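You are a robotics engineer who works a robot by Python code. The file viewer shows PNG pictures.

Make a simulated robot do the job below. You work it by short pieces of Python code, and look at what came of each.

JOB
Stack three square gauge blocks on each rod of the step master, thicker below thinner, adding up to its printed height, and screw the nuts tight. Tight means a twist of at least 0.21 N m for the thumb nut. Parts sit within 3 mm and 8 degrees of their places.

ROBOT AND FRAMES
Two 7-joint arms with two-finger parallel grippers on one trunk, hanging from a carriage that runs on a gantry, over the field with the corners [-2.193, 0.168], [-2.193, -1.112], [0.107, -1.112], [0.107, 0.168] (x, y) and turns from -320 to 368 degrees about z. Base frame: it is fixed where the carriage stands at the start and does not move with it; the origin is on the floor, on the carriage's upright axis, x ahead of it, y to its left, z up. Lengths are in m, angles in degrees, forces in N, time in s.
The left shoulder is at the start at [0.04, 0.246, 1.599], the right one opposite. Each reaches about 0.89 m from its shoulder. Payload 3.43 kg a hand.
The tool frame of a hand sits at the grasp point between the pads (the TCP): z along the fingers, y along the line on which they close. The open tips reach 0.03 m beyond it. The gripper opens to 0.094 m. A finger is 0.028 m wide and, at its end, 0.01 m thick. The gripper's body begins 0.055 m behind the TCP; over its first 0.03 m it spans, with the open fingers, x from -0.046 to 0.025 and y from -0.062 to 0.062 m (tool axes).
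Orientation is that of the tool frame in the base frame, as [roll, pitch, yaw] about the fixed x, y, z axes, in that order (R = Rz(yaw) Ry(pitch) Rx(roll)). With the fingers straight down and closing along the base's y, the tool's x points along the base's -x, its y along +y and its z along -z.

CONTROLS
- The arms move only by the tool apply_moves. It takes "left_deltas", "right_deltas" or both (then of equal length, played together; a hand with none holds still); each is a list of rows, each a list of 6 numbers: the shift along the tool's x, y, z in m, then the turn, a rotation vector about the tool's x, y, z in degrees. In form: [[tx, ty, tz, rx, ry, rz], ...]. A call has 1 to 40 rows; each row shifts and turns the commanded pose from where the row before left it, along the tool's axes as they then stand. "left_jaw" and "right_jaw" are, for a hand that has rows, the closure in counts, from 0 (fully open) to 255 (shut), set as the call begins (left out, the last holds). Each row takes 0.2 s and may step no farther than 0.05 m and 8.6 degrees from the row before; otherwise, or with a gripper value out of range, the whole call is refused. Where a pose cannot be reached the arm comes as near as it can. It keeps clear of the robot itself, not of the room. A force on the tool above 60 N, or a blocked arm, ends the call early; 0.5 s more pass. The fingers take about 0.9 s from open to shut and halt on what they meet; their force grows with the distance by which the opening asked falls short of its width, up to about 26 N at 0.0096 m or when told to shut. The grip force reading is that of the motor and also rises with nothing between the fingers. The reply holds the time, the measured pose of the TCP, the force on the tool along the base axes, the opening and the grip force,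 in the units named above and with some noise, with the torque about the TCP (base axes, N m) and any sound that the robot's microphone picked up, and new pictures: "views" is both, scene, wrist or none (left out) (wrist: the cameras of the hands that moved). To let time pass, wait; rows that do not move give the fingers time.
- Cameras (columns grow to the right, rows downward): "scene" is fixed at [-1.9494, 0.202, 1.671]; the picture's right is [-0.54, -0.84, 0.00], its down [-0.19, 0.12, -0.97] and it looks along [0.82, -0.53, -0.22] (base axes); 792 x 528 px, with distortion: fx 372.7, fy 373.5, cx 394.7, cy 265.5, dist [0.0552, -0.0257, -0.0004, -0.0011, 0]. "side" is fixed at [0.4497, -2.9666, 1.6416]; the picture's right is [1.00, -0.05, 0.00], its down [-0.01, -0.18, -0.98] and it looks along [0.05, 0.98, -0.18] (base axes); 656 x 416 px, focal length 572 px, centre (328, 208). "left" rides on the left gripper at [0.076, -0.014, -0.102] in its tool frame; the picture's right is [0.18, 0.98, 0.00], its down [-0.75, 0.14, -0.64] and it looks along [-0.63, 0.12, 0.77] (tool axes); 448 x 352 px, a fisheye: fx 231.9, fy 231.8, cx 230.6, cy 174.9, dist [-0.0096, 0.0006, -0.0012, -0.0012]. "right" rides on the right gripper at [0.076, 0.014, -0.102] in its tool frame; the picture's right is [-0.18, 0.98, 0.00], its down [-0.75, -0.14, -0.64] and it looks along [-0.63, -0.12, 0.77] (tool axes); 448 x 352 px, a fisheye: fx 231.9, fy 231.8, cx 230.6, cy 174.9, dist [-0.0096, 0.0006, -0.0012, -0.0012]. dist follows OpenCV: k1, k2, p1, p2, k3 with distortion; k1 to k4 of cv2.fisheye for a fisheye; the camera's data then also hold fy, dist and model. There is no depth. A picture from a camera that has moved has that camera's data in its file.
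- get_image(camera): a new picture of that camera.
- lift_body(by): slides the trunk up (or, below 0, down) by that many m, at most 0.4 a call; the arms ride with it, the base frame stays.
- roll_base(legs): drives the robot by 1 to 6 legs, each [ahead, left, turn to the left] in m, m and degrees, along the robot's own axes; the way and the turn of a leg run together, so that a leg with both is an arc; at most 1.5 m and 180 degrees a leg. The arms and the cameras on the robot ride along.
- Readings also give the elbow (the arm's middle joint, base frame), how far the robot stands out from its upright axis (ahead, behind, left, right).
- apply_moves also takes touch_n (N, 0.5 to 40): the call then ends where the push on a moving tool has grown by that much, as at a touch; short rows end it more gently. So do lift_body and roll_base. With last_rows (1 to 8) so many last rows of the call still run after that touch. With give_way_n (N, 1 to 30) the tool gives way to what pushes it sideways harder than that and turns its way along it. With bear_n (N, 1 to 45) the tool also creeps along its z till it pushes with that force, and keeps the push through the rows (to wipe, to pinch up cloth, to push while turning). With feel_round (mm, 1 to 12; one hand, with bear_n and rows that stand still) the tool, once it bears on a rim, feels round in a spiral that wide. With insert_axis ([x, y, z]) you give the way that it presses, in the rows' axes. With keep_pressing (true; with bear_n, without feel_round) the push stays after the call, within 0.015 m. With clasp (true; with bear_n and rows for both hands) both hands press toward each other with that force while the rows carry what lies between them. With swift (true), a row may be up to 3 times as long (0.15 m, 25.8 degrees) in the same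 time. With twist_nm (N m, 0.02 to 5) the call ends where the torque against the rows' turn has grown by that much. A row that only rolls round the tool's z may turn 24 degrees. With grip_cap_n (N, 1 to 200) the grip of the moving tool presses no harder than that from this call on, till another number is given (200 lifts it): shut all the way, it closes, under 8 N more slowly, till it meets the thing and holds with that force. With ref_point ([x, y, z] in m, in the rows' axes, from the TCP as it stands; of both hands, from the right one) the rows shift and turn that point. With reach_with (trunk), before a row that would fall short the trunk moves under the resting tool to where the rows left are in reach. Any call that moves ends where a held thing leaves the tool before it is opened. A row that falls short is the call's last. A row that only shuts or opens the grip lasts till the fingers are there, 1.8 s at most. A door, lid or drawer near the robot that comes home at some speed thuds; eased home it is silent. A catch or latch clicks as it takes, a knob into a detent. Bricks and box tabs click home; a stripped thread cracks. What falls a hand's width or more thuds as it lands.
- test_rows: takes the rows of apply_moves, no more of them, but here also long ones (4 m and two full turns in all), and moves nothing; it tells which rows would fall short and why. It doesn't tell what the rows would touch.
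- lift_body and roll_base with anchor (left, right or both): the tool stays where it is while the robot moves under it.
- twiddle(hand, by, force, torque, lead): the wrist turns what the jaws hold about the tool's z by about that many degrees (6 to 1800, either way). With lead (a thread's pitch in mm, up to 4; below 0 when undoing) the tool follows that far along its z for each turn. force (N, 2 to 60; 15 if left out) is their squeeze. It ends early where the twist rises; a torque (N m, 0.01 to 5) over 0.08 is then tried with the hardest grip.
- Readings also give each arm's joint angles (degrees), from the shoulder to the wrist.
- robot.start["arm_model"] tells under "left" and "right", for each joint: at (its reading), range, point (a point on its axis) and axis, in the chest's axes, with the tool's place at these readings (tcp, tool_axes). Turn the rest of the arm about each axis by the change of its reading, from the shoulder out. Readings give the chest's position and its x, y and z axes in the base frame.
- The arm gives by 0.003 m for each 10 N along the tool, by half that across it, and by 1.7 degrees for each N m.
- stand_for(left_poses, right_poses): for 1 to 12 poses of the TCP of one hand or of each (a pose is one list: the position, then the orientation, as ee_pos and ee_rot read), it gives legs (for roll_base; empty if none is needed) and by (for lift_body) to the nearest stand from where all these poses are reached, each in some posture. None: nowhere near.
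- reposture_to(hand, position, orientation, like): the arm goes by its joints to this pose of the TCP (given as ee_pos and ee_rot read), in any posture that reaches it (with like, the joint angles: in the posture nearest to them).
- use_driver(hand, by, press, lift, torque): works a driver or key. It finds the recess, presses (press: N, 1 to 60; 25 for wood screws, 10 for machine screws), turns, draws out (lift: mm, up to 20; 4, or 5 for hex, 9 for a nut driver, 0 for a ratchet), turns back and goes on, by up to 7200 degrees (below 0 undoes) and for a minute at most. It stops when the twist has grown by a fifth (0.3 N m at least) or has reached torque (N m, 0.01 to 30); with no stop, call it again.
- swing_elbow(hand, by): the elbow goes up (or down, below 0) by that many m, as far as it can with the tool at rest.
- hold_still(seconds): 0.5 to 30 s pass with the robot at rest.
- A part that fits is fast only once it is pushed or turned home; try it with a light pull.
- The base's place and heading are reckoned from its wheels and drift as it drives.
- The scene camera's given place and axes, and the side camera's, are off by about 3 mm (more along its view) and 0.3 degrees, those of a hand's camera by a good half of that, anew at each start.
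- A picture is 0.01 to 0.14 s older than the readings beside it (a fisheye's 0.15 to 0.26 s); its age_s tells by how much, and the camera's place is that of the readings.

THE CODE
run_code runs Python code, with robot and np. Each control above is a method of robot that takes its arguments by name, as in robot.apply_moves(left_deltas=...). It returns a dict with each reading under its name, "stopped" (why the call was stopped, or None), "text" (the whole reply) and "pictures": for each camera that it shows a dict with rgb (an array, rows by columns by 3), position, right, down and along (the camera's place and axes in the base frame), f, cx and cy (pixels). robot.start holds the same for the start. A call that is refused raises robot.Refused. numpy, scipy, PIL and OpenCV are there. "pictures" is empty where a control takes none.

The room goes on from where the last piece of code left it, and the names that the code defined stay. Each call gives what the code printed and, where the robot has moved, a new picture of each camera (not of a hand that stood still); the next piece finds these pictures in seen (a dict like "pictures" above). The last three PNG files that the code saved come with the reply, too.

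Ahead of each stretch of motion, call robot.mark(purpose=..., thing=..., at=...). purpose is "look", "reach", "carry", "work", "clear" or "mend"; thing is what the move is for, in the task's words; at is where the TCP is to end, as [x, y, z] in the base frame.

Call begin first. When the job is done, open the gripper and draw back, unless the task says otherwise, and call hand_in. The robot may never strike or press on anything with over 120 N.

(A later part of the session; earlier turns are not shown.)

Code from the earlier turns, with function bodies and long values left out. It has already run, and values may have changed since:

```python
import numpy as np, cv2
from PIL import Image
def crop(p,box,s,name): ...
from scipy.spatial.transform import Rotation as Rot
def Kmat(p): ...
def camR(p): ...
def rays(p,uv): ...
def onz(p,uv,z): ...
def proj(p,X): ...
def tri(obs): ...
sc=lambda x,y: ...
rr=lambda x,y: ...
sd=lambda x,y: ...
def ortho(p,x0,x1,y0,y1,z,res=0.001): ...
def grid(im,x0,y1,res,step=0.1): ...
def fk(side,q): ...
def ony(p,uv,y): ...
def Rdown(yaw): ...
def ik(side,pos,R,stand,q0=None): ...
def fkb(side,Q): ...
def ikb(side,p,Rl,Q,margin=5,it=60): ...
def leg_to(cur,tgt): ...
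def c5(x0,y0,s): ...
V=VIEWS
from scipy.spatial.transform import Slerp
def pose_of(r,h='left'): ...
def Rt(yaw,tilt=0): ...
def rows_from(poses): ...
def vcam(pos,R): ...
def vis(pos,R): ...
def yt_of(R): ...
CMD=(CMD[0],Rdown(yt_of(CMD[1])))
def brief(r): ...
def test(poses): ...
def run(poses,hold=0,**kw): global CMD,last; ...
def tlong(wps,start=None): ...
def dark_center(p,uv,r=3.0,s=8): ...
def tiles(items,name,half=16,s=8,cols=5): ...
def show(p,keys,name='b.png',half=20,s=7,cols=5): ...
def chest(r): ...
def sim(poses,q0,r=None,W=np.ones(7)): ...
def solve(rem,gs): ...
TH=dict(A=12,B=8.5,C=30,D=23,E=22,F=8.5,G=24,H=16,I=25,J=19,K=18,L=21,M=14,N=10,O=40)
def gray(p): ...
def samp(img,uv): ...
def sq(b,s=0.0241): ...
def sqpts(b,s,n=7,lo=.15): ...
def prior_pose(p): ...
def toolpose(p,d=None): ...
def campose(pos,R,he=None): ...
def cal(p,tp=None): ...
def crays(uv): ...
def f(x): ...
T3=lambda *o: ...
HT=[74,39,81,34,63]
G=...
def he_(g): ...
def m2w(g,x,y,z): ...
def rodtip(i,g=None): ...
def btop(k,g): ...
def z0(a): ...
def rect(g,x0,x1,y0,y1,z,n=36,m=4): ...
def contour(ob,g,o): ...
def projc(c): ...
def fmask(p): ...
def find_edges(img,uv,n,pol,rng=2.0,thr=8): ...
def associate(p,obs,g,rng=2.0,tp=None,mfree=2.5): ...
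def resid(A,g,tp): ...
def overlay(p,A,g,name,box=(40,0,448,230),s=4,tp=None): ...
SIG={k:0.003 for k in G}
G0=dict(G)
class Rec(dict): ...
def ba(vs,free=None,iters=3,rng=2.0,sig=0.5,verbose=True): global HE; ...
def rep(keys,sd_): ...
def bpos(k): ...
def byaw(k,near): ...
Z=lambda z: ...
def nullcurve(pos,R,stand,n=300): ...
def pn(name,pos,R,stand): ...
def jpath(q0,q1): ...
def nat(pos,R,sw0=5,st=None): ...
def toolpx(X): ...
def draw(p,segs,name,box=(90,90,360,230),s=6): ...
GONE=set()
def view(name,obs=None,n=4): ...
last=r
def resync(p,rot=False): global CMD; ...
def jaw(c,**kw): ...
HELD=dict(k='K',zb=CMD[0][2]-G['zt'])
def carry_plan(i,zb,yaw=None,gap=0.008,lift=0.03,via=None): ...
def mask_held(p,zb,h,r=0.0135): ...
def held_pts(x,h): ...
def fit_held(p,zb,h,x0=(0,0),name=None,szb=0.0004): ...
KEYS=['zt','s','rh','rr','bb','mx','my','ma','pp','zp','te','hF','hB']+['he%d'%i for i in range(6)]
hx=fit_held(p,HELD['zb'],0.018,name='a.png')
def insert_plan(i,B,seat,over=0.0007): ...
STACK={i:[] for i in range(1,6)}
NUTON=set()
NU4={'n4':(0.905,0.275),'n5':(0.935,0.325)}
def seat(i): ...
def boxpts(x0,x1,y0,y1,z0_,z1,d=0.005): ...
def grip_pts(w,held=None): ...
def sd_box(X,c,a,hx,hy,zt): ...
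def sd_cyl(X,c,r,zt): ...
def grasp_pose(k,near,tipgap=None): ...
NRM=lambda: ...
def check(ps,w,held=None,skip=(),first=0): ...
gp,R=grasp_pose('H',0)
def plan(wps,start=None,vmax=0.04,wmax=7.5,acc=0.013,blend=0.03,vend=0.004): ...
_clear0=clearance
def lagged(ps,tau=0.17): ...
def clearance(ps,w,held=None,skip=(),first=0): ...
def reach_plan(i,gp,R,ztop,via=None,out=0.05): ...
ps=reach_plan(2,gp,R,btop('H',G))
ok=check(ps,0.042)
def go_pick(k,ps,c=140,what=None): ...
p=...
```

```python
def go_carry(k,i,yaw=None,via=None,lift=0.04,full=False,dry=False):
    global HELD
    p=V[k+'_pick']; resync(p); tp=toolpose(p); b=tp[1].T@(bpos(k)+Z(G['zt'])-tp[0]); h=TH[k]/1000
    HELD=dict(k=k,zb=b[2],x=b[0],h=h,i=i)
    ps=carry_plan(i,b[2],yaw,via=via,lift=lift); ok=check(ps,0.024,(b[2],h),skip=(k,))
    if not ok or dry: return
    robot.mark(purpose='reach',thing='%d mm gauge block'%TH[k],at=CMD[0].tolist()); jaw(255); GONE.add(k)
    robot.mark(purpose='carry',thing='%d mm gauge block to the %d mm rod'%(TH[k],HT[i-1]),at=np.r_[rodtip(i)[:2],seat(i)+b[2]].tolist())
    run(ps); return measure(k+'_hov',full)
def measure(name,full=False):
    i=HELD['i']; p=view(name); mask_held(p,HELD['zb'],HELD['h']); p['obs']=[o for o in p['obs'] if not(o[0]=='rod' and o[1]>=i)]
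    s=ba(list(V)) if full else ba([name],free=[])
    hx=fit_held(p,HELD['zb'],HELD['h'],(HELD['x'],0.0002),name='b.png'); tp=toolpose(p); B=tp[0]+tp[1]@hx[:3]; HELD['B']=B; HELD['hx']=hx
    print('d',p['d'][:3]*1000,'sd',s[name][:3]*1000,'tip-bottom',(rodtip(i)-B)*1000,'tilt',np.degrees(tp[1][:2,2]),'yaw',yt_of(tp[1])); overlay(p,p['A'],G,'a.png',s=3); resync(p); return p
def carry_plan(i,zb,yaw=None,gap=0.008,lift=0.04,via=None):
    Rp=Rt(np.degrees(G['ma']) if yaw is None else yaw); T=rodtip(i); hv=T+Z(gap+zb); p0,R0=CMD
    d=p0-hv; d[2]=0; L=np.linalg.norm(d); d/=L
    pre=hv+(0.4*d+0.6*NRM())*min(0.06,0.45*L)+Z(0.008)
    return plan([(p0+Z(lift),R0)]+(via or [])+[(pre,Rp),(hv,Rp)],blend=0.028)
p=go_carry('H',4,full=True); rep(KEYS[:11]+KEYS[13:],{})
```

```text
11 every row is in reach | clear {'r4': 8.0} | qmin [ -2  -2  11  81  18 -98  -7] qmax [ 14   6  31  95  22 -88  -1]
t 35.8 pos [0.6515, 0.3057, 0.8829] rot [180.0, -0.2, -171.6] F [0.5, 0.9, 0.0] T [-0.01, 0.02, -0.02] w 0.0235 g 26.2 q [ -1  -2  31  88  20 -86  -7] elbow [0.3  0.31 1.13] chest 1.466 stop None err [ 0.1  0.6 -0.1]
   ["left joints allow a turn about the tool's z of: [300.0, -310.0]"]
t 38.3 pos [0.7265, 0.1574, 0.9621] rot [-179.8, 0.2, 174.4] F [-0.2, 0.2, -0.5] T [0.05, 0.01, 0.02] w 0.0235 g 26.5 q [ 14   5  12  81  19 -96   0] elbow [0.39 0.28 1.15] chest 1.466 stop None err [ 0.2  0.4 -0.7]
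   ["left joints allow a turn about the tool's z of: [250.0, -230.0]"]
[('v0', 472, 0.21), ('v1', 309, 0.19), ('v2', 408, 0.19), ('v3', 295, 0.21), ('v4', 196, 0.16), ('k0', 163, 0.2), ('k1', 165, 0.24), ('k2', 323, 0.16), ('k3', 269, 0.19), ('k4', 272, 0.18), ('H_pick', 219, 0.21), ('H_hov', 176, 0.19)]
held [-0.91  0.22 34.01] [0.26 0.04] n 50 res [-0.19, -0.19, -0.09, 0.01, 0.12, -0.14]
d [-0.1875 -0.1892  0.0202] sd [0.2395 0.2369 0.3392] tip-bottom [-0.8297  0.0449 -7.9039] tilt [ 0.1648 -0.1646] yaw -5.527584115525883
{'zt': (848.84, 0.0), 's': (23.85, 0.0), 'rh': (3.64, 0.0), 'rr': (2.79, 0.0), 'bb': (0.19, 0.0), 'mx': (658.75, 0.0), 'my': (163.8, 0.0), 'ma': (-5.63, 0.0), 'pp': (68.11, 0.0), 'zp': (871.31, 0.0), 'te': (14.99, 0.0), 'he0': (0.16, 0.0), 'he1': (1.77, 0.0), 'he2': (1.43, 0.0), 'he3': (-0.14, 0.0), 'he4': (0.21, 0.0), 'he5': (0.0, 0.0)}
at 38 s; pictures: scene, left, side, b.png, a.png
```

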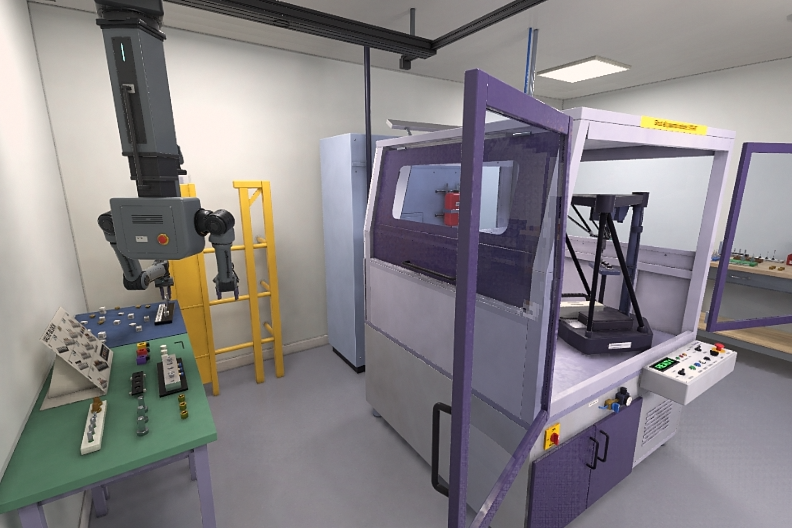

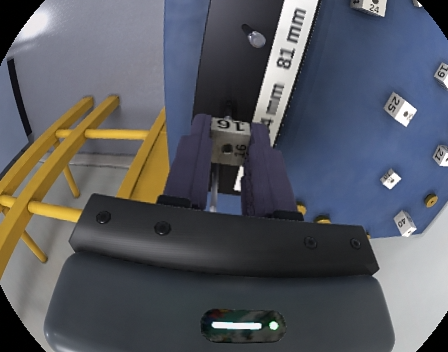

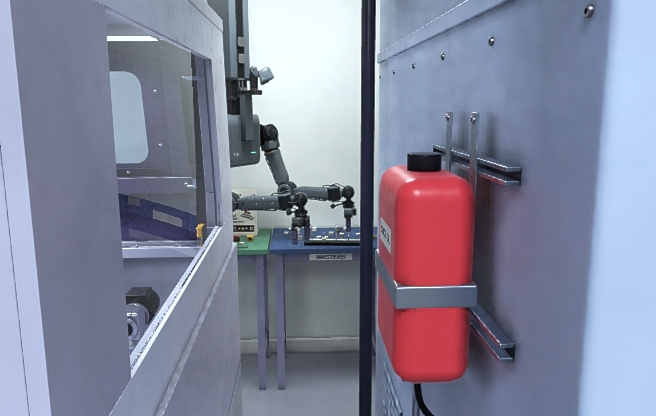

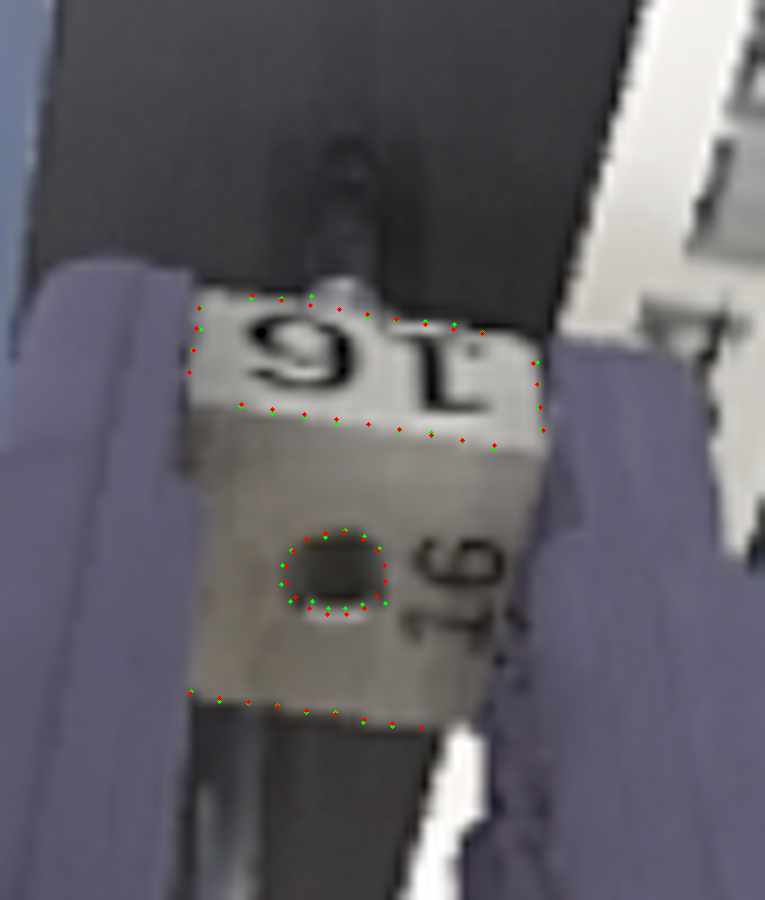

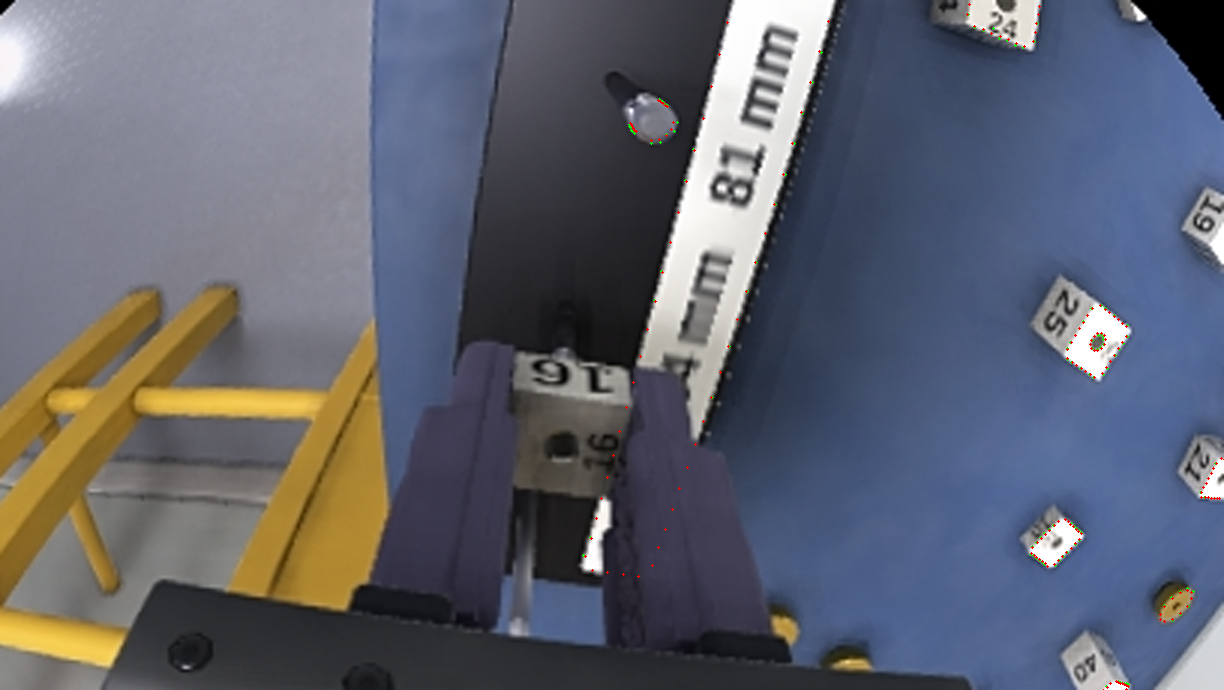

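```python
def go_insert(over=0.0015,touch=3):
    i=HELD['i']; ps=insert_plan(i,HELD['B'],seat(i),over); print('clear',_clear0(ps[-2:],0.024,None,skip=('r%d'%i,)))
    r=run(ps,touch_n=touch); k=HELD['k']
    p=view(k+'_seat'); mask_held(p,HELD['zb'],HELD['h']); p['obs']=[o for o in p['obs'] if not(o[0]=='rod' and o[1]>=i)]
    ba([k+'_seat'],free=[],verbose=False); hx=fit_held(p,HELD['hx'][2],HELD['h'],HELD['hx'][:2]); tp=toolpose(p); B=tp[0]+tp[1]@hx[:3]
    dz=B[2]-seat(i); print('bottom above seat mm',round(dz*1000,2),'xy off',(B-rodtip(i))[:2]*1000); resync(p); crop(p,(150,60,320,220),4,'b.png')
    if abs(dz)<0.0015: STACK[i].append(TH[k]); return True
    HELD['B']=B; return False
if go_insert():
    gp,R=grasp_pose('N',-10); ps=reach_plan(4,gp,R,btop('N',G)); ok=check(ps,0.042); print(gp)
```

```text
clear {'plate': 2.0}
t 42.3 pos [0.7255, 0.1569, 0.9048] rot [179.9, -0.2, 174.5] F [0.3, 0.5, 1.1] T [0.05, 0.02, 0.0] w 0.0235 g 26.1 q [ 15   3  14  71  17 -87  -1] elbow [0.39 0.27 1.15] chest 1.466 stop stopped in row 17 (left hand): the force on the tool changed by as much as was asked; the commanded pose now lies on the row's line, as far along as the tool got err [-0.  -0.2  1.5]
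   ["left joints allow a turn about the tool's z of: [290.0, -300.0]", "stopped in row 17 (left hand): the force on the tool changed by as much as was asked; the commanded pose now lies on the row's line, as far along as the tool got"]
held [-1.04  0.16 34.11] [0.89 0.08] n 42 res [-0.05, -0.22, 0.08, -0.31, 0.11, -0.18]
bottom above seat mm -0.38 xy off [ 0.1117 -0.0496]
15 every row is in reach | clear {'plate': 4.8, 's4': 8.8, 'N': 7.5, 'r4': 11.3} | qmin [ 13   3  12  46  -1 -97 -32] qmax [ 22  21  41  83  19 -76   0]
[0.8107 0.3974 0.8808]
at 42 s; pictures: scene, left, side, b.png
```

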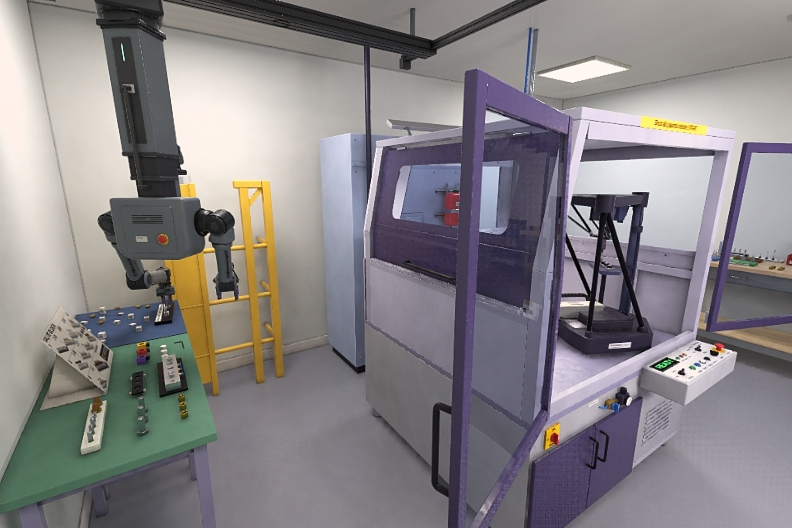

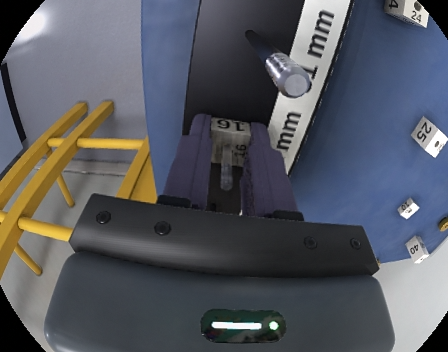

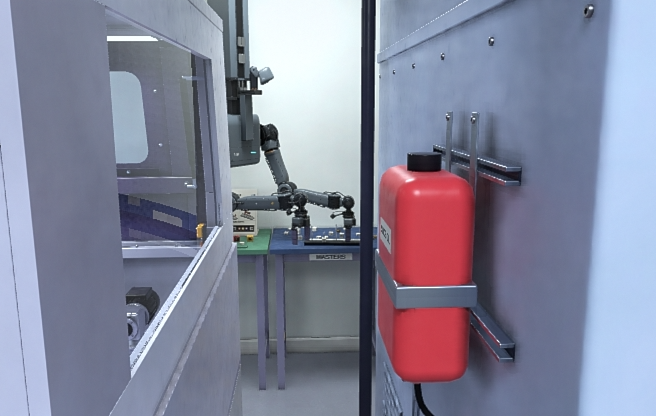

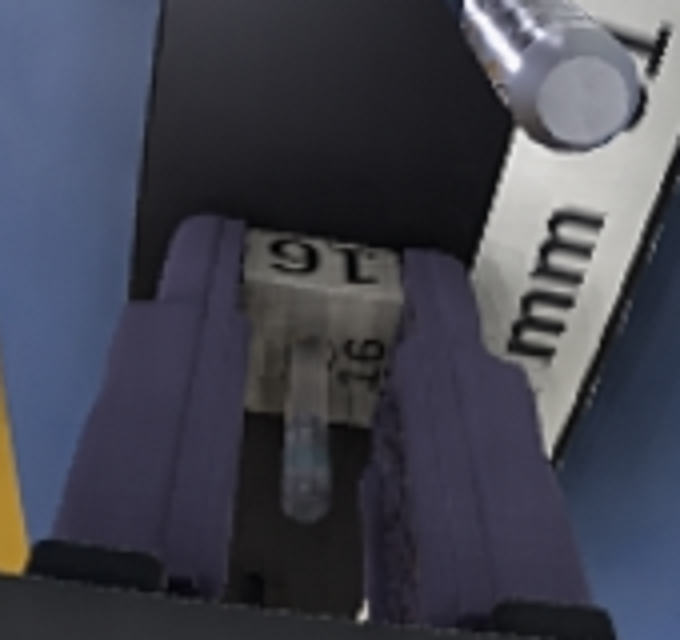

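```python
def fetch(k,ps,i,**kw):
    p=go_pick(k,ps); tp=toolpose(p); b=tp[1].T@(bpos(k)+Z(G['zt'])-tp[0]); crop(p,(120,60,350,220),3,'c.png')
    if np.abs(b[:2]).max()<0.003 and abs(last['left_wrist_force'][2])<3 and last['stopped'] is None: return go_carry(k,i,**kw)
p=fetch('N',ps,4)
```

```text
t 42.8 pos [0.7254, 0.1569, 0.9047] rot [179.9, -0.2, 174.5] F [0.0, -0.1, 0.2] T [0.0, 0.01, -0.01] w 0.0428 g 0.1 q [ 15   3  14  71  17 -87  -1] elbow [0.39 0.27 1.15] chest 1.466 stop None err [-0.3 -0.1  0.2]
   ["left joints allow a turn about the tool's z of: [290.0, -300.0]"]
t 46.1 pos [0.8096, 0.3977, 0.8815] rot [179.9, -0.1, 156.4] F [-0.4, -0.2, -0.2] T [0.0, 0.05, -0.01] w 0.0428 g 0.1 q [ 22  21  40  46  -2 -76 -31] elbow [0.47 0.35 1.19] chest 1.466 stop None err [-1.1  0.3  0.7]
   ["left joints allow a turn about the tool's z of: [210.0, -330.0]"]
[('N_pick', 150, 0.39)]
d [ 1.0249  1.0159 -0.0258] in tool [-0.8042 -1.3312 32.3348]
13 every row is in reach | clear {'r4': 8.0} | qmin [ 13   5  12  49  -2 -97 -31] qmax [ 21  20  41  83  18 -78   0]
t 46.8 pos [0.8099, 0.398, 0.8817] rot [179.8, 0.0, 156.4] F [-0.1, -0.4, 1.0] T [-0.02, 0.0, -0.01] w 0.0237 g 25.7 q [ 22  21  40  47  -2 -76 -30] elbow [0.47 0.35 1.19] chest 1.466 stop None err [-0.7 -1.   0.5]
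   ["left joints allow a turn about the tool's z of: [210.0, -330.0]"]
t 49.6 pos [0.7262, 0.1563, 0.9598] rot [-180.0, 0.0, 174.2] F [0.4, 0.4, -0.5] T [0.02, -0.03, 0.02] w 0.0235 g 26.3 q [ 14   5  12  81  17 -96   1] elbow [0.39 0.28 1.14] chest 1.466 stop None err [-0.3 -0.8 -0.8]
   ["left joints allow a turn about the tool's z of: [250.0, -230.0]"]
[('N_hov', 147, 0.28)]
held [-1.81  0.53 32.56] [ 0.05 -0.04] n 47 res [0.12, -0.16, -0.0, 0.04, 0.21, -0.05]
d [0.6754 1.301  0.1003] sd [0.1197 0.1258 0.3142] tip-bottom [-2.5542 -0.6244 -7.4131] tilt [-0.1208  0.027 ] yaw -5.720493428513294
at 50 s; pictures: scene, left, side, c.png, b.png, a.png
```

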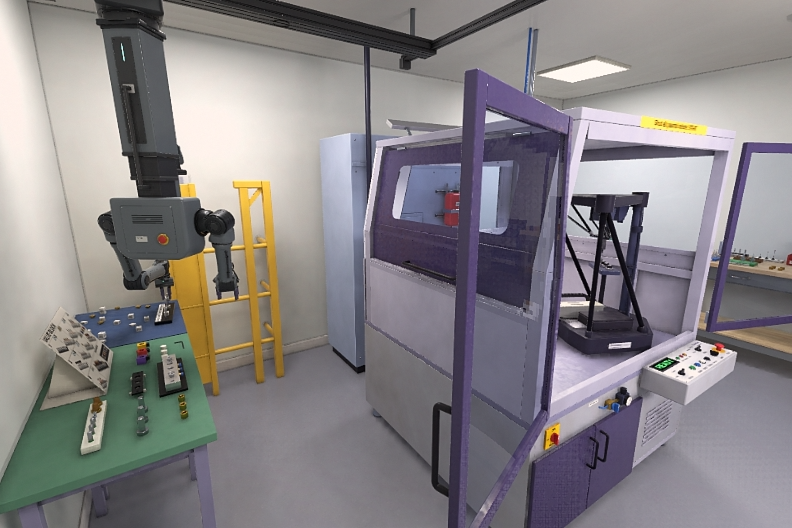

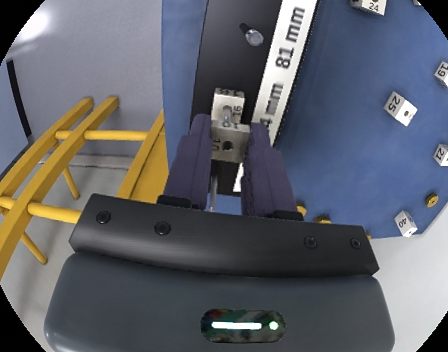

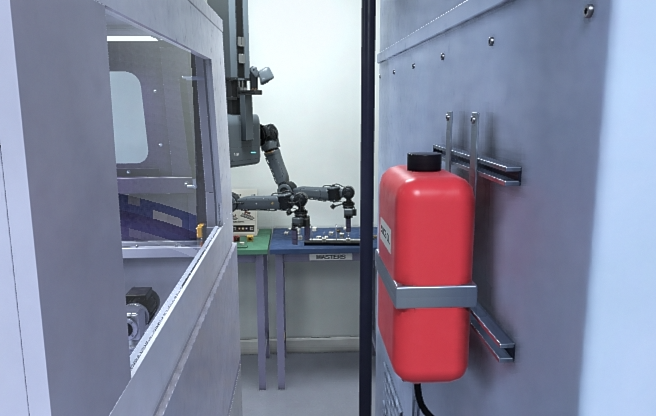

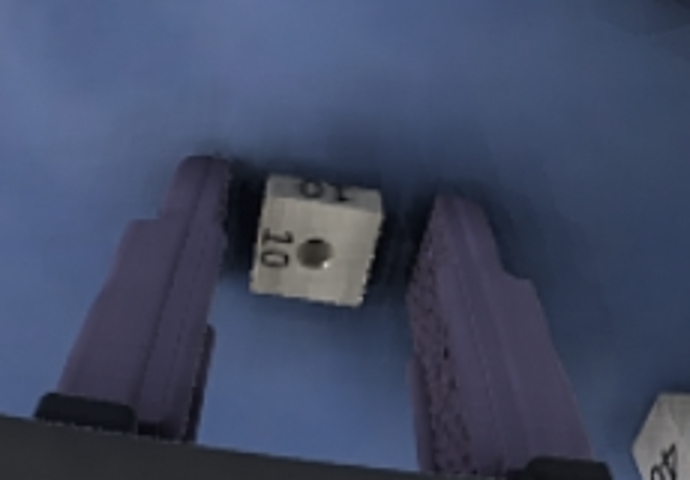

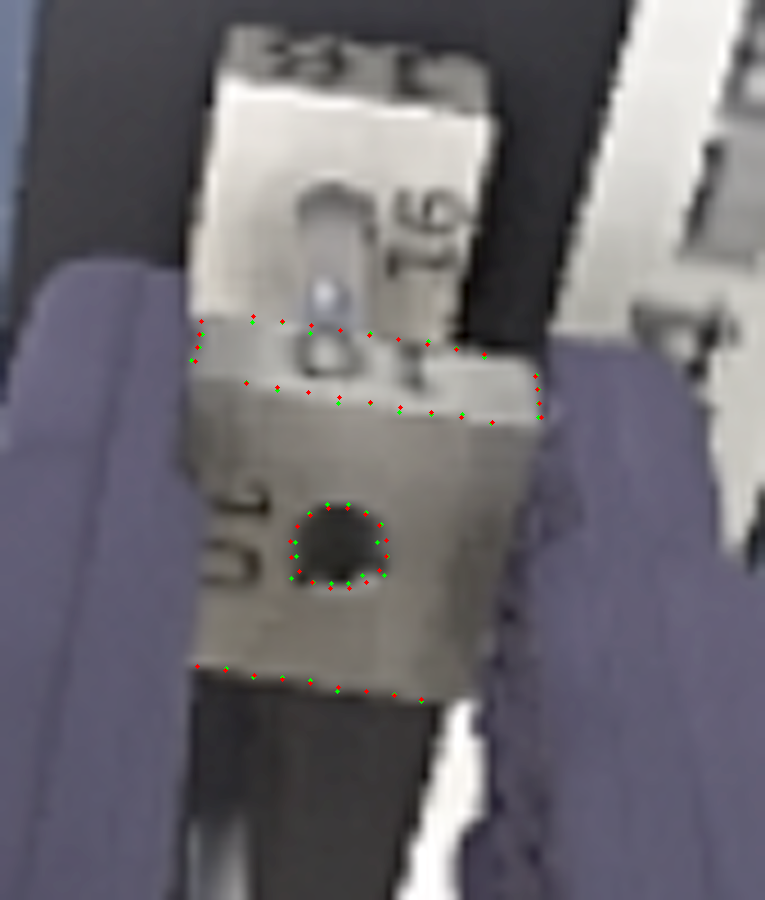

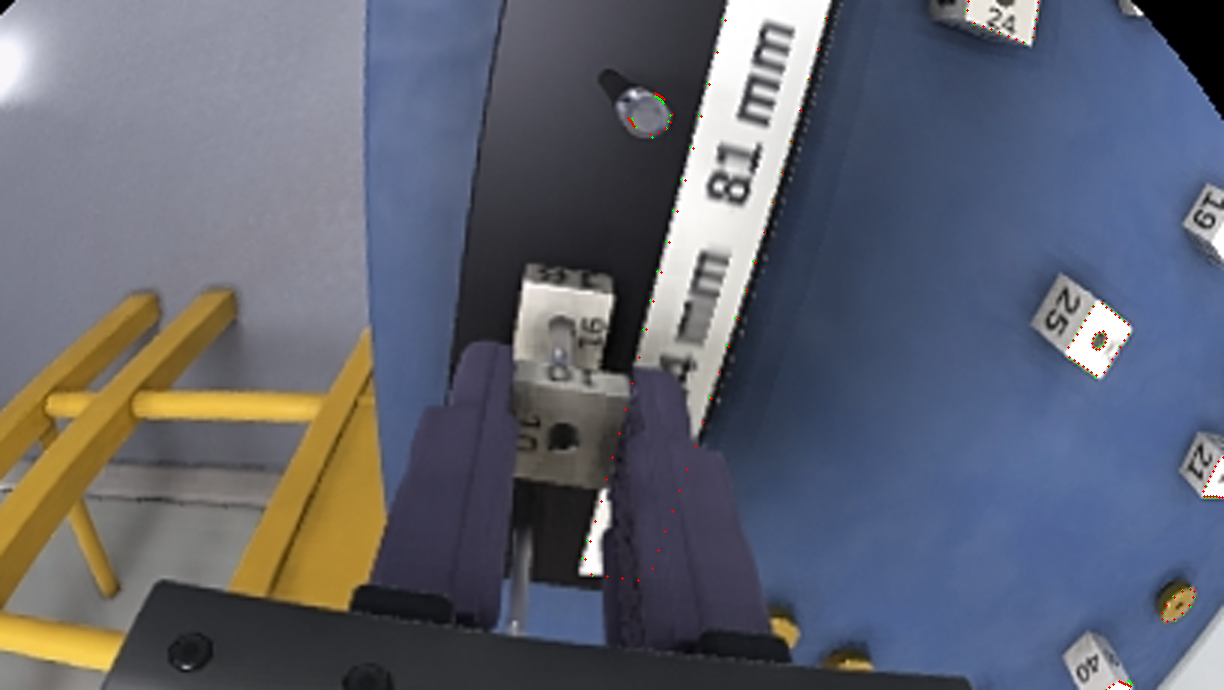

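```python
def tipview(items,name,half=18,s=12):
    T=[]
    for v,i in items:
        p=V[v]; o,M=campose(*toolpose(p)); X=rodtip(i); uv=projc(((X-o)@M)[None])[0]; hf=half*max(1,0.1/np.linalg.norm(X-o)*.8); ss=s*half/hf
        t=cv2.warpAffine(p['rgb'],np.array([[1/ss,0,uv[0]-hf],[0,1/ss,uv[1]-hf]]),(2*half*s,2*half*s),flags=cv2.INTER_CUBIC|cv2.WARP_INVERSE_MAP)
        a=np.arange(24)*np.pi/12; C=z0(np.c_[np.cos(a),np.sin(a)])
        for r_,dz,col in((0.002,0,(255,0,0)),(0.003,0.001,(255,255,0))):
            for q in projc((X+C*r_-Z(dz)-o)@M): cv2.circle(t,tuple(np.round((q-uv+hf)*ss).astype(int).tolist()),1,col,-1)
        cv2.putText(t,v,(4,16),0,0.6,(255,255,0),2); T.append(t)
    while len(T)%3: T.append(np.zeros_like(T[0]))
    Image.fromarray(np.vstack([np.hstack(T[i:i+3]) for i in range(0,len(T),3)])).save(name)
tipview([('k2',1),('k4',1),('H_hov',3),('H_seat',3),('N_hov',3),('v2',4)],'a.png')
```

```text
at 50 s; pictures: a.png
```

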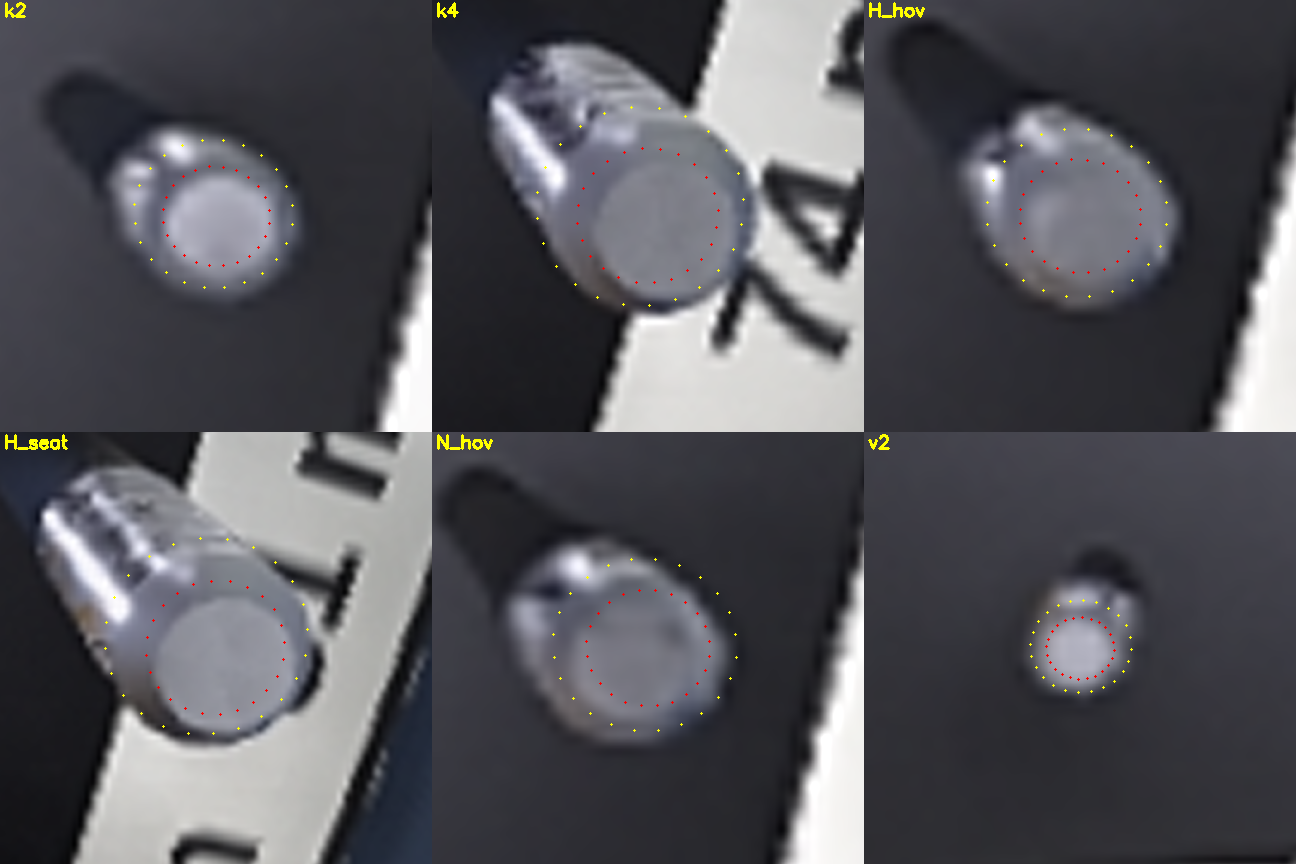

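```python
_contour0=contour
def contour(ob,g,o):
    t,k=ob
    if t=='rod':
        T=rodtip(k,g); d=T-o; dz=-d[2]; d[2]=0; L=np.linalg.norm(d); d/=L; e=np.array([-d[1],d[0],0]); zs=(0.003,0.005,0.007,0.009,0.011,0.013)
        X=[T+s*e*g['rr']-d*g['rr']**2/L-[0,0,z] for s in (1,-1) for z in zs]; N=[s*e for s in (1,-1) for z in zs]
        for a in np.radians([-70,-50,-30,-10,10,30,50,70]):
            n=d*np.cos(a)+e*np.sin(a); top=(0.002+g['tl']*L/dz*np.cos(a))>0.003
            X.append(T+n*(g['rr']-0.001) if top else T+n*g['rr']-[0,0,g['tl']]); N.append(n)
        return np.array(X),np.array(N),1,'br'
    if t=='plate':
        X,N=rect(g,g['px0'],g['px1'],g['py0'],g['py1'],g['zp']-0.0005); ok=((X-o)*N).sum(1)>0
        return X[:36],N[:36],-1,'bp'
    return _contour0(ob,g,o)
for k,v,s in(('tl',0.002,0.0005),('br',0.,.2),('bp',0.,.2)): G[k]=G0[k]=v; SIG[k]=s
G['rr']=G0['rr']=0.003; SIG['rr']=0.00005; G['te']+=0.0008
def find_edges_rod(): pass
sd_=ba(list(V),iters=5,rng=2.5); KEYS=['zt','s','rr','tl','br','bb','mx','my','ma','pp','zp','te']+['he%d'%i for i in range(6)]; rep(KEYS,sd_)
tipview([('k2',1),('k4',1),('H_hov',3),('H_seat',3),('N_hov',3),('v2',4)],'a.png')
p=V['N_hov']; hx=fit_held(p,HELD['zb'],HELD['h'],HELD['hx'][:2]); tp=toolpose(p); B=tp[0]+tp[1]@hx[:3]; HELD['B']=B; HELD['hx']=hx; print(p['d']*1000,(rodtip(4)-B)*1000); resync(p)
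```

```text
[('v0', 484, 0.21), ('v1', 310, 0.19), ('v2', 420, 0.19), ('v3', 295, 0.22), ('v4', 196, 0.16), ('k0', 163, 0.21), ('k1', 167, 0.24), ('k2', 326, 0.15), ('k3', 274, 0.18), ('k4', 274, 0.17), ('H_pick', 225, 0.21), ('H_hov', 177, 0.15), ('H_seat', 137, 0.16), ('N_pick', 150, 0.25), ('N_hov', 151, 0.19)]
{'zt': (848.81, 1.3), 's': (23.83, 0.06), 'rr': (2.95, 0.03), 'tl': (1.93, 0.24), 'br': (-0.41, 58.34), 'bb': (0.19, 21.61), 'mx': (658.52, 0.28), 'my': (163.85, 0.28), 'ma': (-5.68, 0.91), 'pp': (68.08, 0.07), 'zp': (871.35, 1.3), 'te': (15.78, 0.21), 'he0': (0.42, 0.26), 'he1': (2.07, 0.25), 'he2': (1.54, 1.3), 'he3': (-0.15, 0.62), 'he4': (0.17, 0.75), 'he5': (0.02, 0.8)}
held [-1.59  0.73 32.66] [ 0.03 -0.03] n 47 res [0.1, -0.15, -0.0, 0.02, 0.18, -0.05]
[ 0.1944  1.5257 -0.1426  0.1681  0.1274 -0.5557] [-2.1952 -1.06   -6.2399]
at 50 s; pictures: a.png
```

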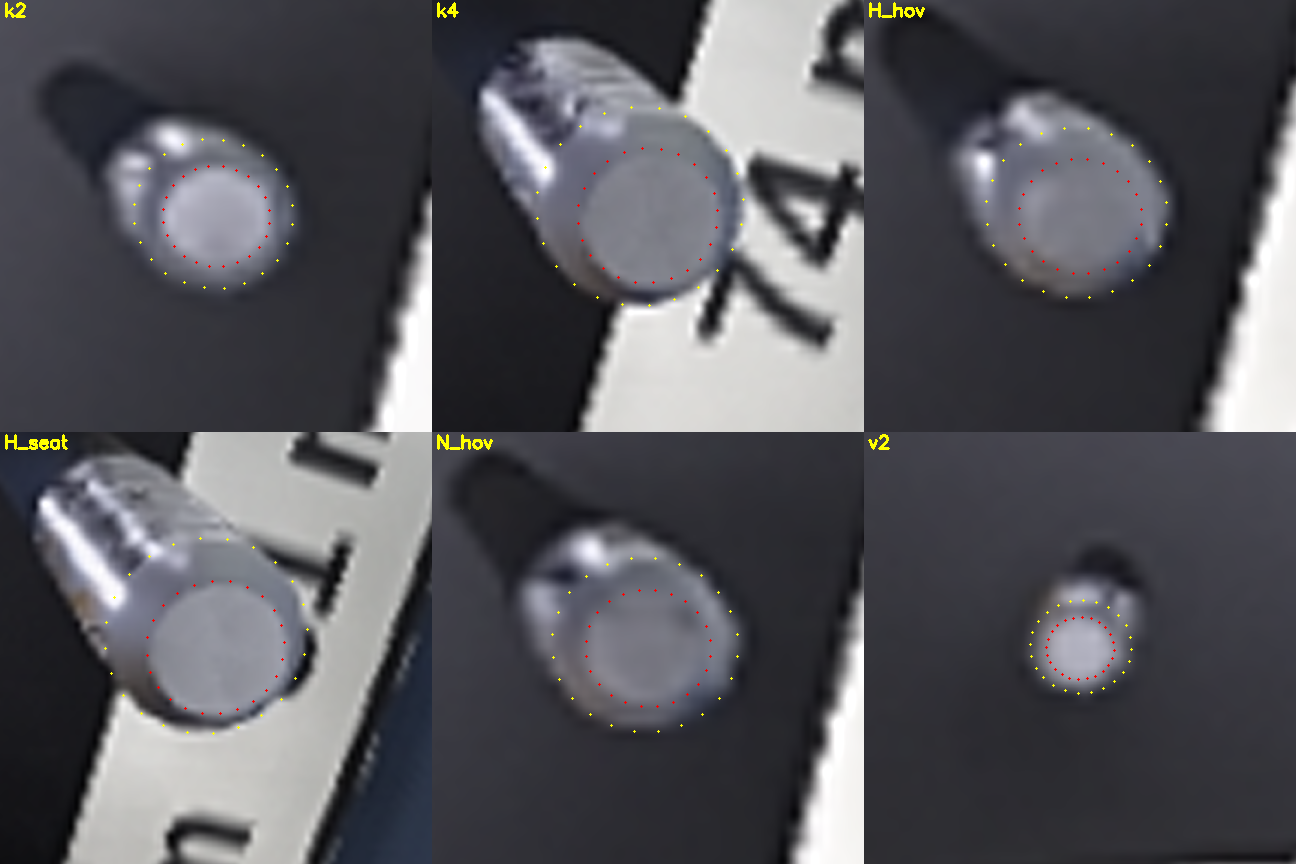

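```python
DS=np.r_[[0.0007]*3,[np.radians(.1)]*3]
_ba0=ba
def ba(vs,free=None,iters=None,rng=None,**kw):
    if free==[]: return _ba0(vs,free,iters or 6,rng or 3.0,**kw)
    return _ba0(vs,free,iters or 3,rng or 2.0,**kw)
if go_insert():
    gp,R=grasp_pose('I',-10); ps=reach_plan(4,gp,R,btop('I',G)); ok=check(ps,0.042); print(gp)
```

```text
clear {'s4': 1.2}
t 51.4 pos [0.7254, 0.1558, 0.952] rot [179.9, 0.1, 174.2] F [1.0, 1.9, -0.4] T [0.06, -0.02, 0.01] w 0.0235 g 26.2 q [ 14   4  12  80  17 -94   1] elbow [0.39 0.28 1.14] chest 1.466 stop stopped in row 6 (left hand): the force on the tool changed by as much as was asked; the commanded pose now lies on the row's line, as far along as the tool got err [ 0.8 -0.7 34. ]
   ["left joints allow a turn about the tool's z of: [260.0, -230.0]", "stopped in row 6 (left hand): the force on the tool changed by as much as was asked; the commanded pose now lies on the row's line, as far along as the tool got"]
held [-1.72  0.81 32.83] [ 0.05 -0.13] n 48 res [0.05, -0.14, 0.04, 0.07, 0.01, -0.26]
bottom above seat mm 31.87 xy off [ 0.0548 -0.4434]
at 51 s; pictures: scene, left, side, b.png
```

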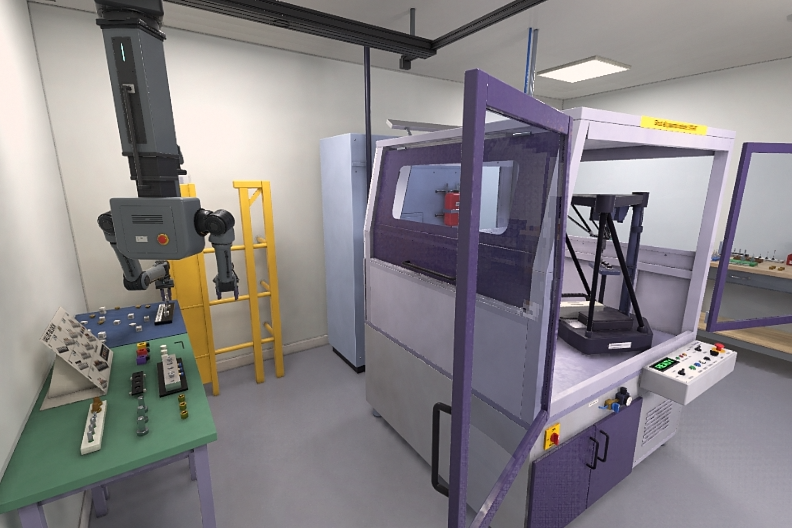

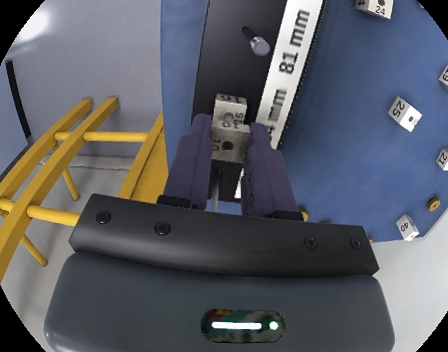

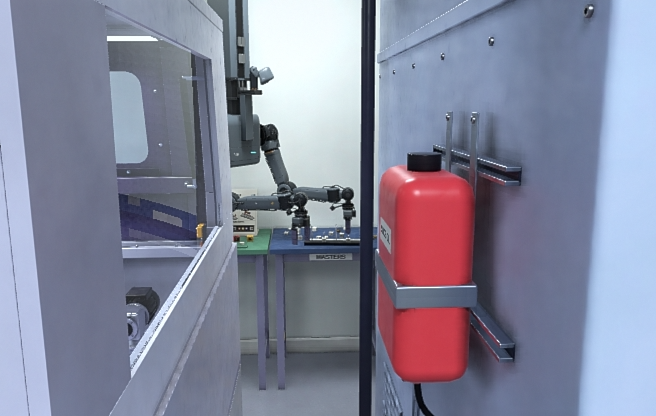

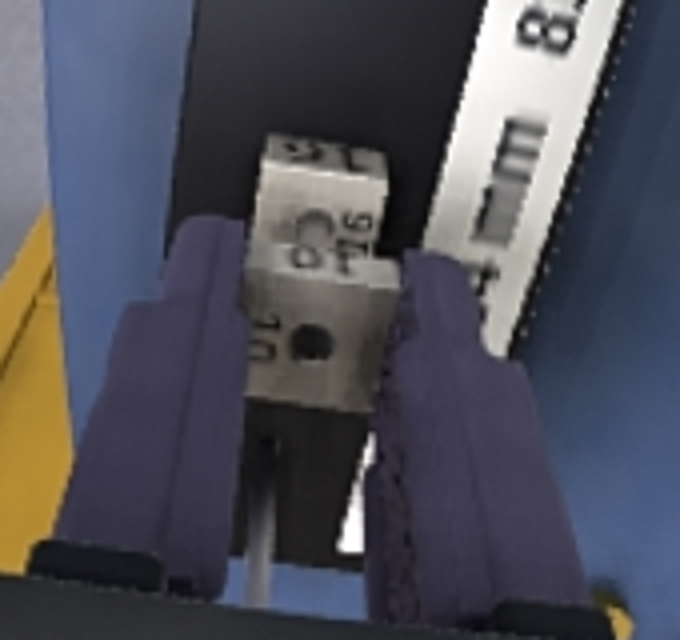

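```python
def insert_plan(i,B,seat,over=0.0007):
    d=rodtip(i)-B; p0,R=CMD; gap=-d[2]; tot=B[2]-seat+over
    zs=[max(gap-0.0045,0.001),max(gap-0.002,0.0015)] if gap>0.002 else [0.0003,0.0015]
    while zs[-1]<min(gap+0.003,tot-0.003): zs.append(zs[-1]+0.0017)
    rem=tot-0.003-zs[-1]
    if rem>0:
        n=int(np.ceil(rem/0.005)); z_=zs[-1]; zs+=[z_+rem*(j+1)/n for j in range(n)]
    zs=[z for z in zs if z<tot-0.002]+[tot-0.0017,tot-0.0008,tot]
    return [CMD]+[(p0+[d[0],d[1],-z],R) for z in zs]
if go_insert(over=0.001,touch=5):
    gp,R=grasp_pose('I',-10); ps=reach_plan(4,gp,R,btop('I',G)); ok=check(ps,0.042); print(gp)
```

```text
clear {'s4': 1.8}
t 53.8 pos [0.7245, 0.1562, 0.9193] rot [179.9, 0.1, 174.2] F [0.4, 1.9, 1.4] T [0.07, -0.06, 0.0] w 0.0235 g 26.6 q [ 14   3  13  74  16 -89   1] elbow [0.38 0.27 1.15] chest 1.466 stop None err [ 0.1 -0.2  0.6]
   ["left joints allow a turn about the tool's z of: [290.0, -300.0]"]
held [-1.44  0.63 32.6 ] [ 0.14 -0.05] n 35 res [-0.66, -0.37, -0.1, -0.05, 0.1, -0.37]
bottom above seat mm 1.02 xy off [-0.0613 -0.4715]
13 every row is in reach | clear {'s4': 7.8, 'I': 7.0, 'r4': 12.2} | qmin [  5   4  12  76   6 -98 -23] qmax [ 14   6  39  88  17 -86   1]
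[0.7049 0.3455 0.8878]
at 54 s; pictures: scene, left, side, b.png
```

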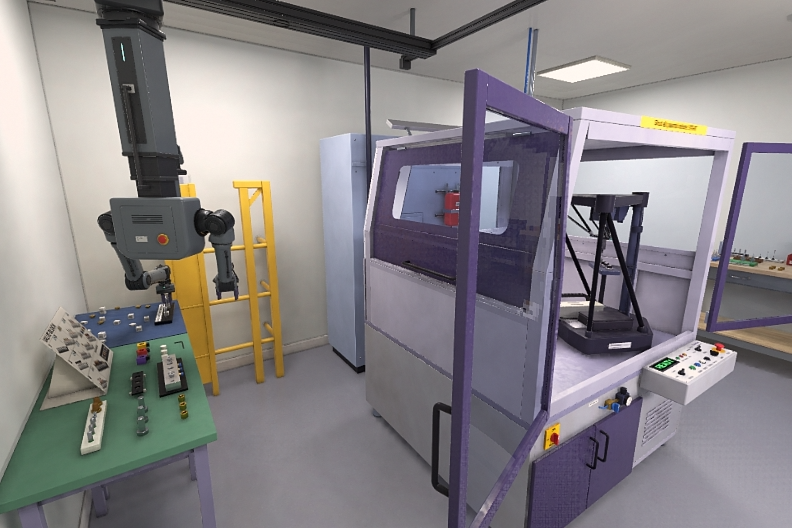

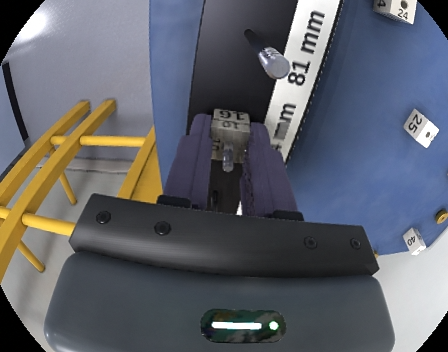

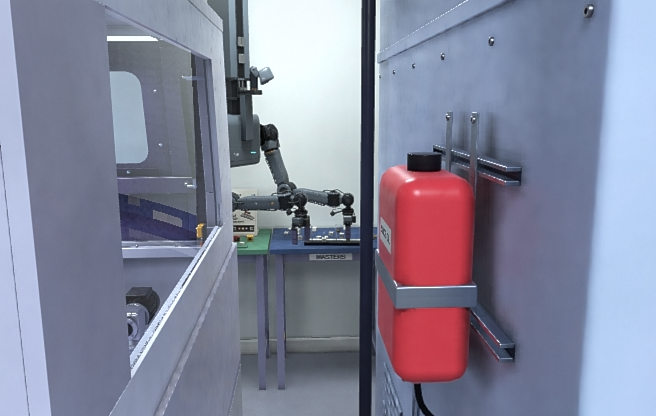

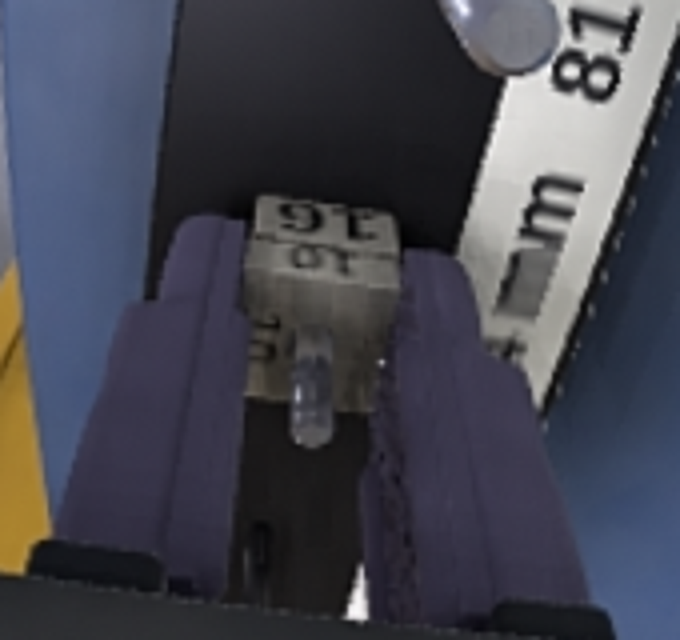

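```python
p=fetch('I',ps,5)
```

```text
t 54.6 pos [0.7227, 0.1555, 0.9194] rot [179.9, 0.1, 174.2] F [0.0, -0.3, 0.0] T [-0.01, 0.0, -0.01] w 0.0424 g 0.1 q [ 14   3  13  74  16 -89   1] elbow [0.38 0.27 1.15] chest 1.466 stop None err [-2.  -0.6 -1.1]
   ["left joints allow a turn about the tool's z of: [290.0, -300.0]"]
t 57.5 pos [0.705, 0.3462, 0.8869] rot [-180.0, 0.2, 166.3] F [-0.7, 0.4, 0.2] T [0.04, -0.01, -0.02] w 0.0424 g 0.0 q [  5   4  39  79   6 -86 -23] elbow [0.35 0.32 1.13] chest 1.466 stop None err [ 0.1  0.7 -0.9]
   ["left joints allow a turn about the tool's z of: [270.0, -330.0]"]
[('I_pick', 273, 0.26)]
d [-0.5768  0.1181  0.3376] in tool [-0.5682 -0.1118 38.114 ]
12 every row is in reach | clear {'r5': 8.0} | qmin [  5   4  13  69   6 -99 -23] qmax [ 26  10  39  86  15 -88   0]
t 58.2 pos [0.7053, 0.3461, 0.887] rot [-180.0, 0.3, 166.3] F [-0.5, -0.2, 0.1] T [-0.01, -0.01, -0.01] w 0.0238 g 26.6 q [  6   4  39  79   6 -86 -23] elbow [0.35 0.32 1.13] chest 1.466 stop None err [1.  0.3 0.1]
   ["left joints allow a turn about the tool's z of: [270.0, -330.0]"]
t 60.9 pos [0.7929, 0.1507, 0.9941] rot [-180.0, 0.0, 174.1] F [0.0, 0.7, 0.2] T [-0.02, 0.0, 0.03] w 0.0238 g 25.9 q [ 26   8  13  69  15 -96   0] elbow [0.45 0.26 1.18] chest 1.466 stop None err [-1.1  0.3 -2.1]
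   ["left joints allow a turn about the tool's z of: [260.0, -240.0]"]
[('I_hov', 80, 0.22)]
held [-0.19  0.54 38.36] [ 0.22 -0.09] n 48 res [0.01, -0.31, 0.21, -0.07, -0.1, -0.53]
d [-0.7244 -1.1832  0.6961] sd [0.259  0.1562 0.4937] tip-bottom [ 1.5387  0.534  -6.599 ] tilt [0.0294 0.0679] yaw -6.082100250957353
at 61 s; pictures: scene, left, side, c.png, b.png, a.png
```

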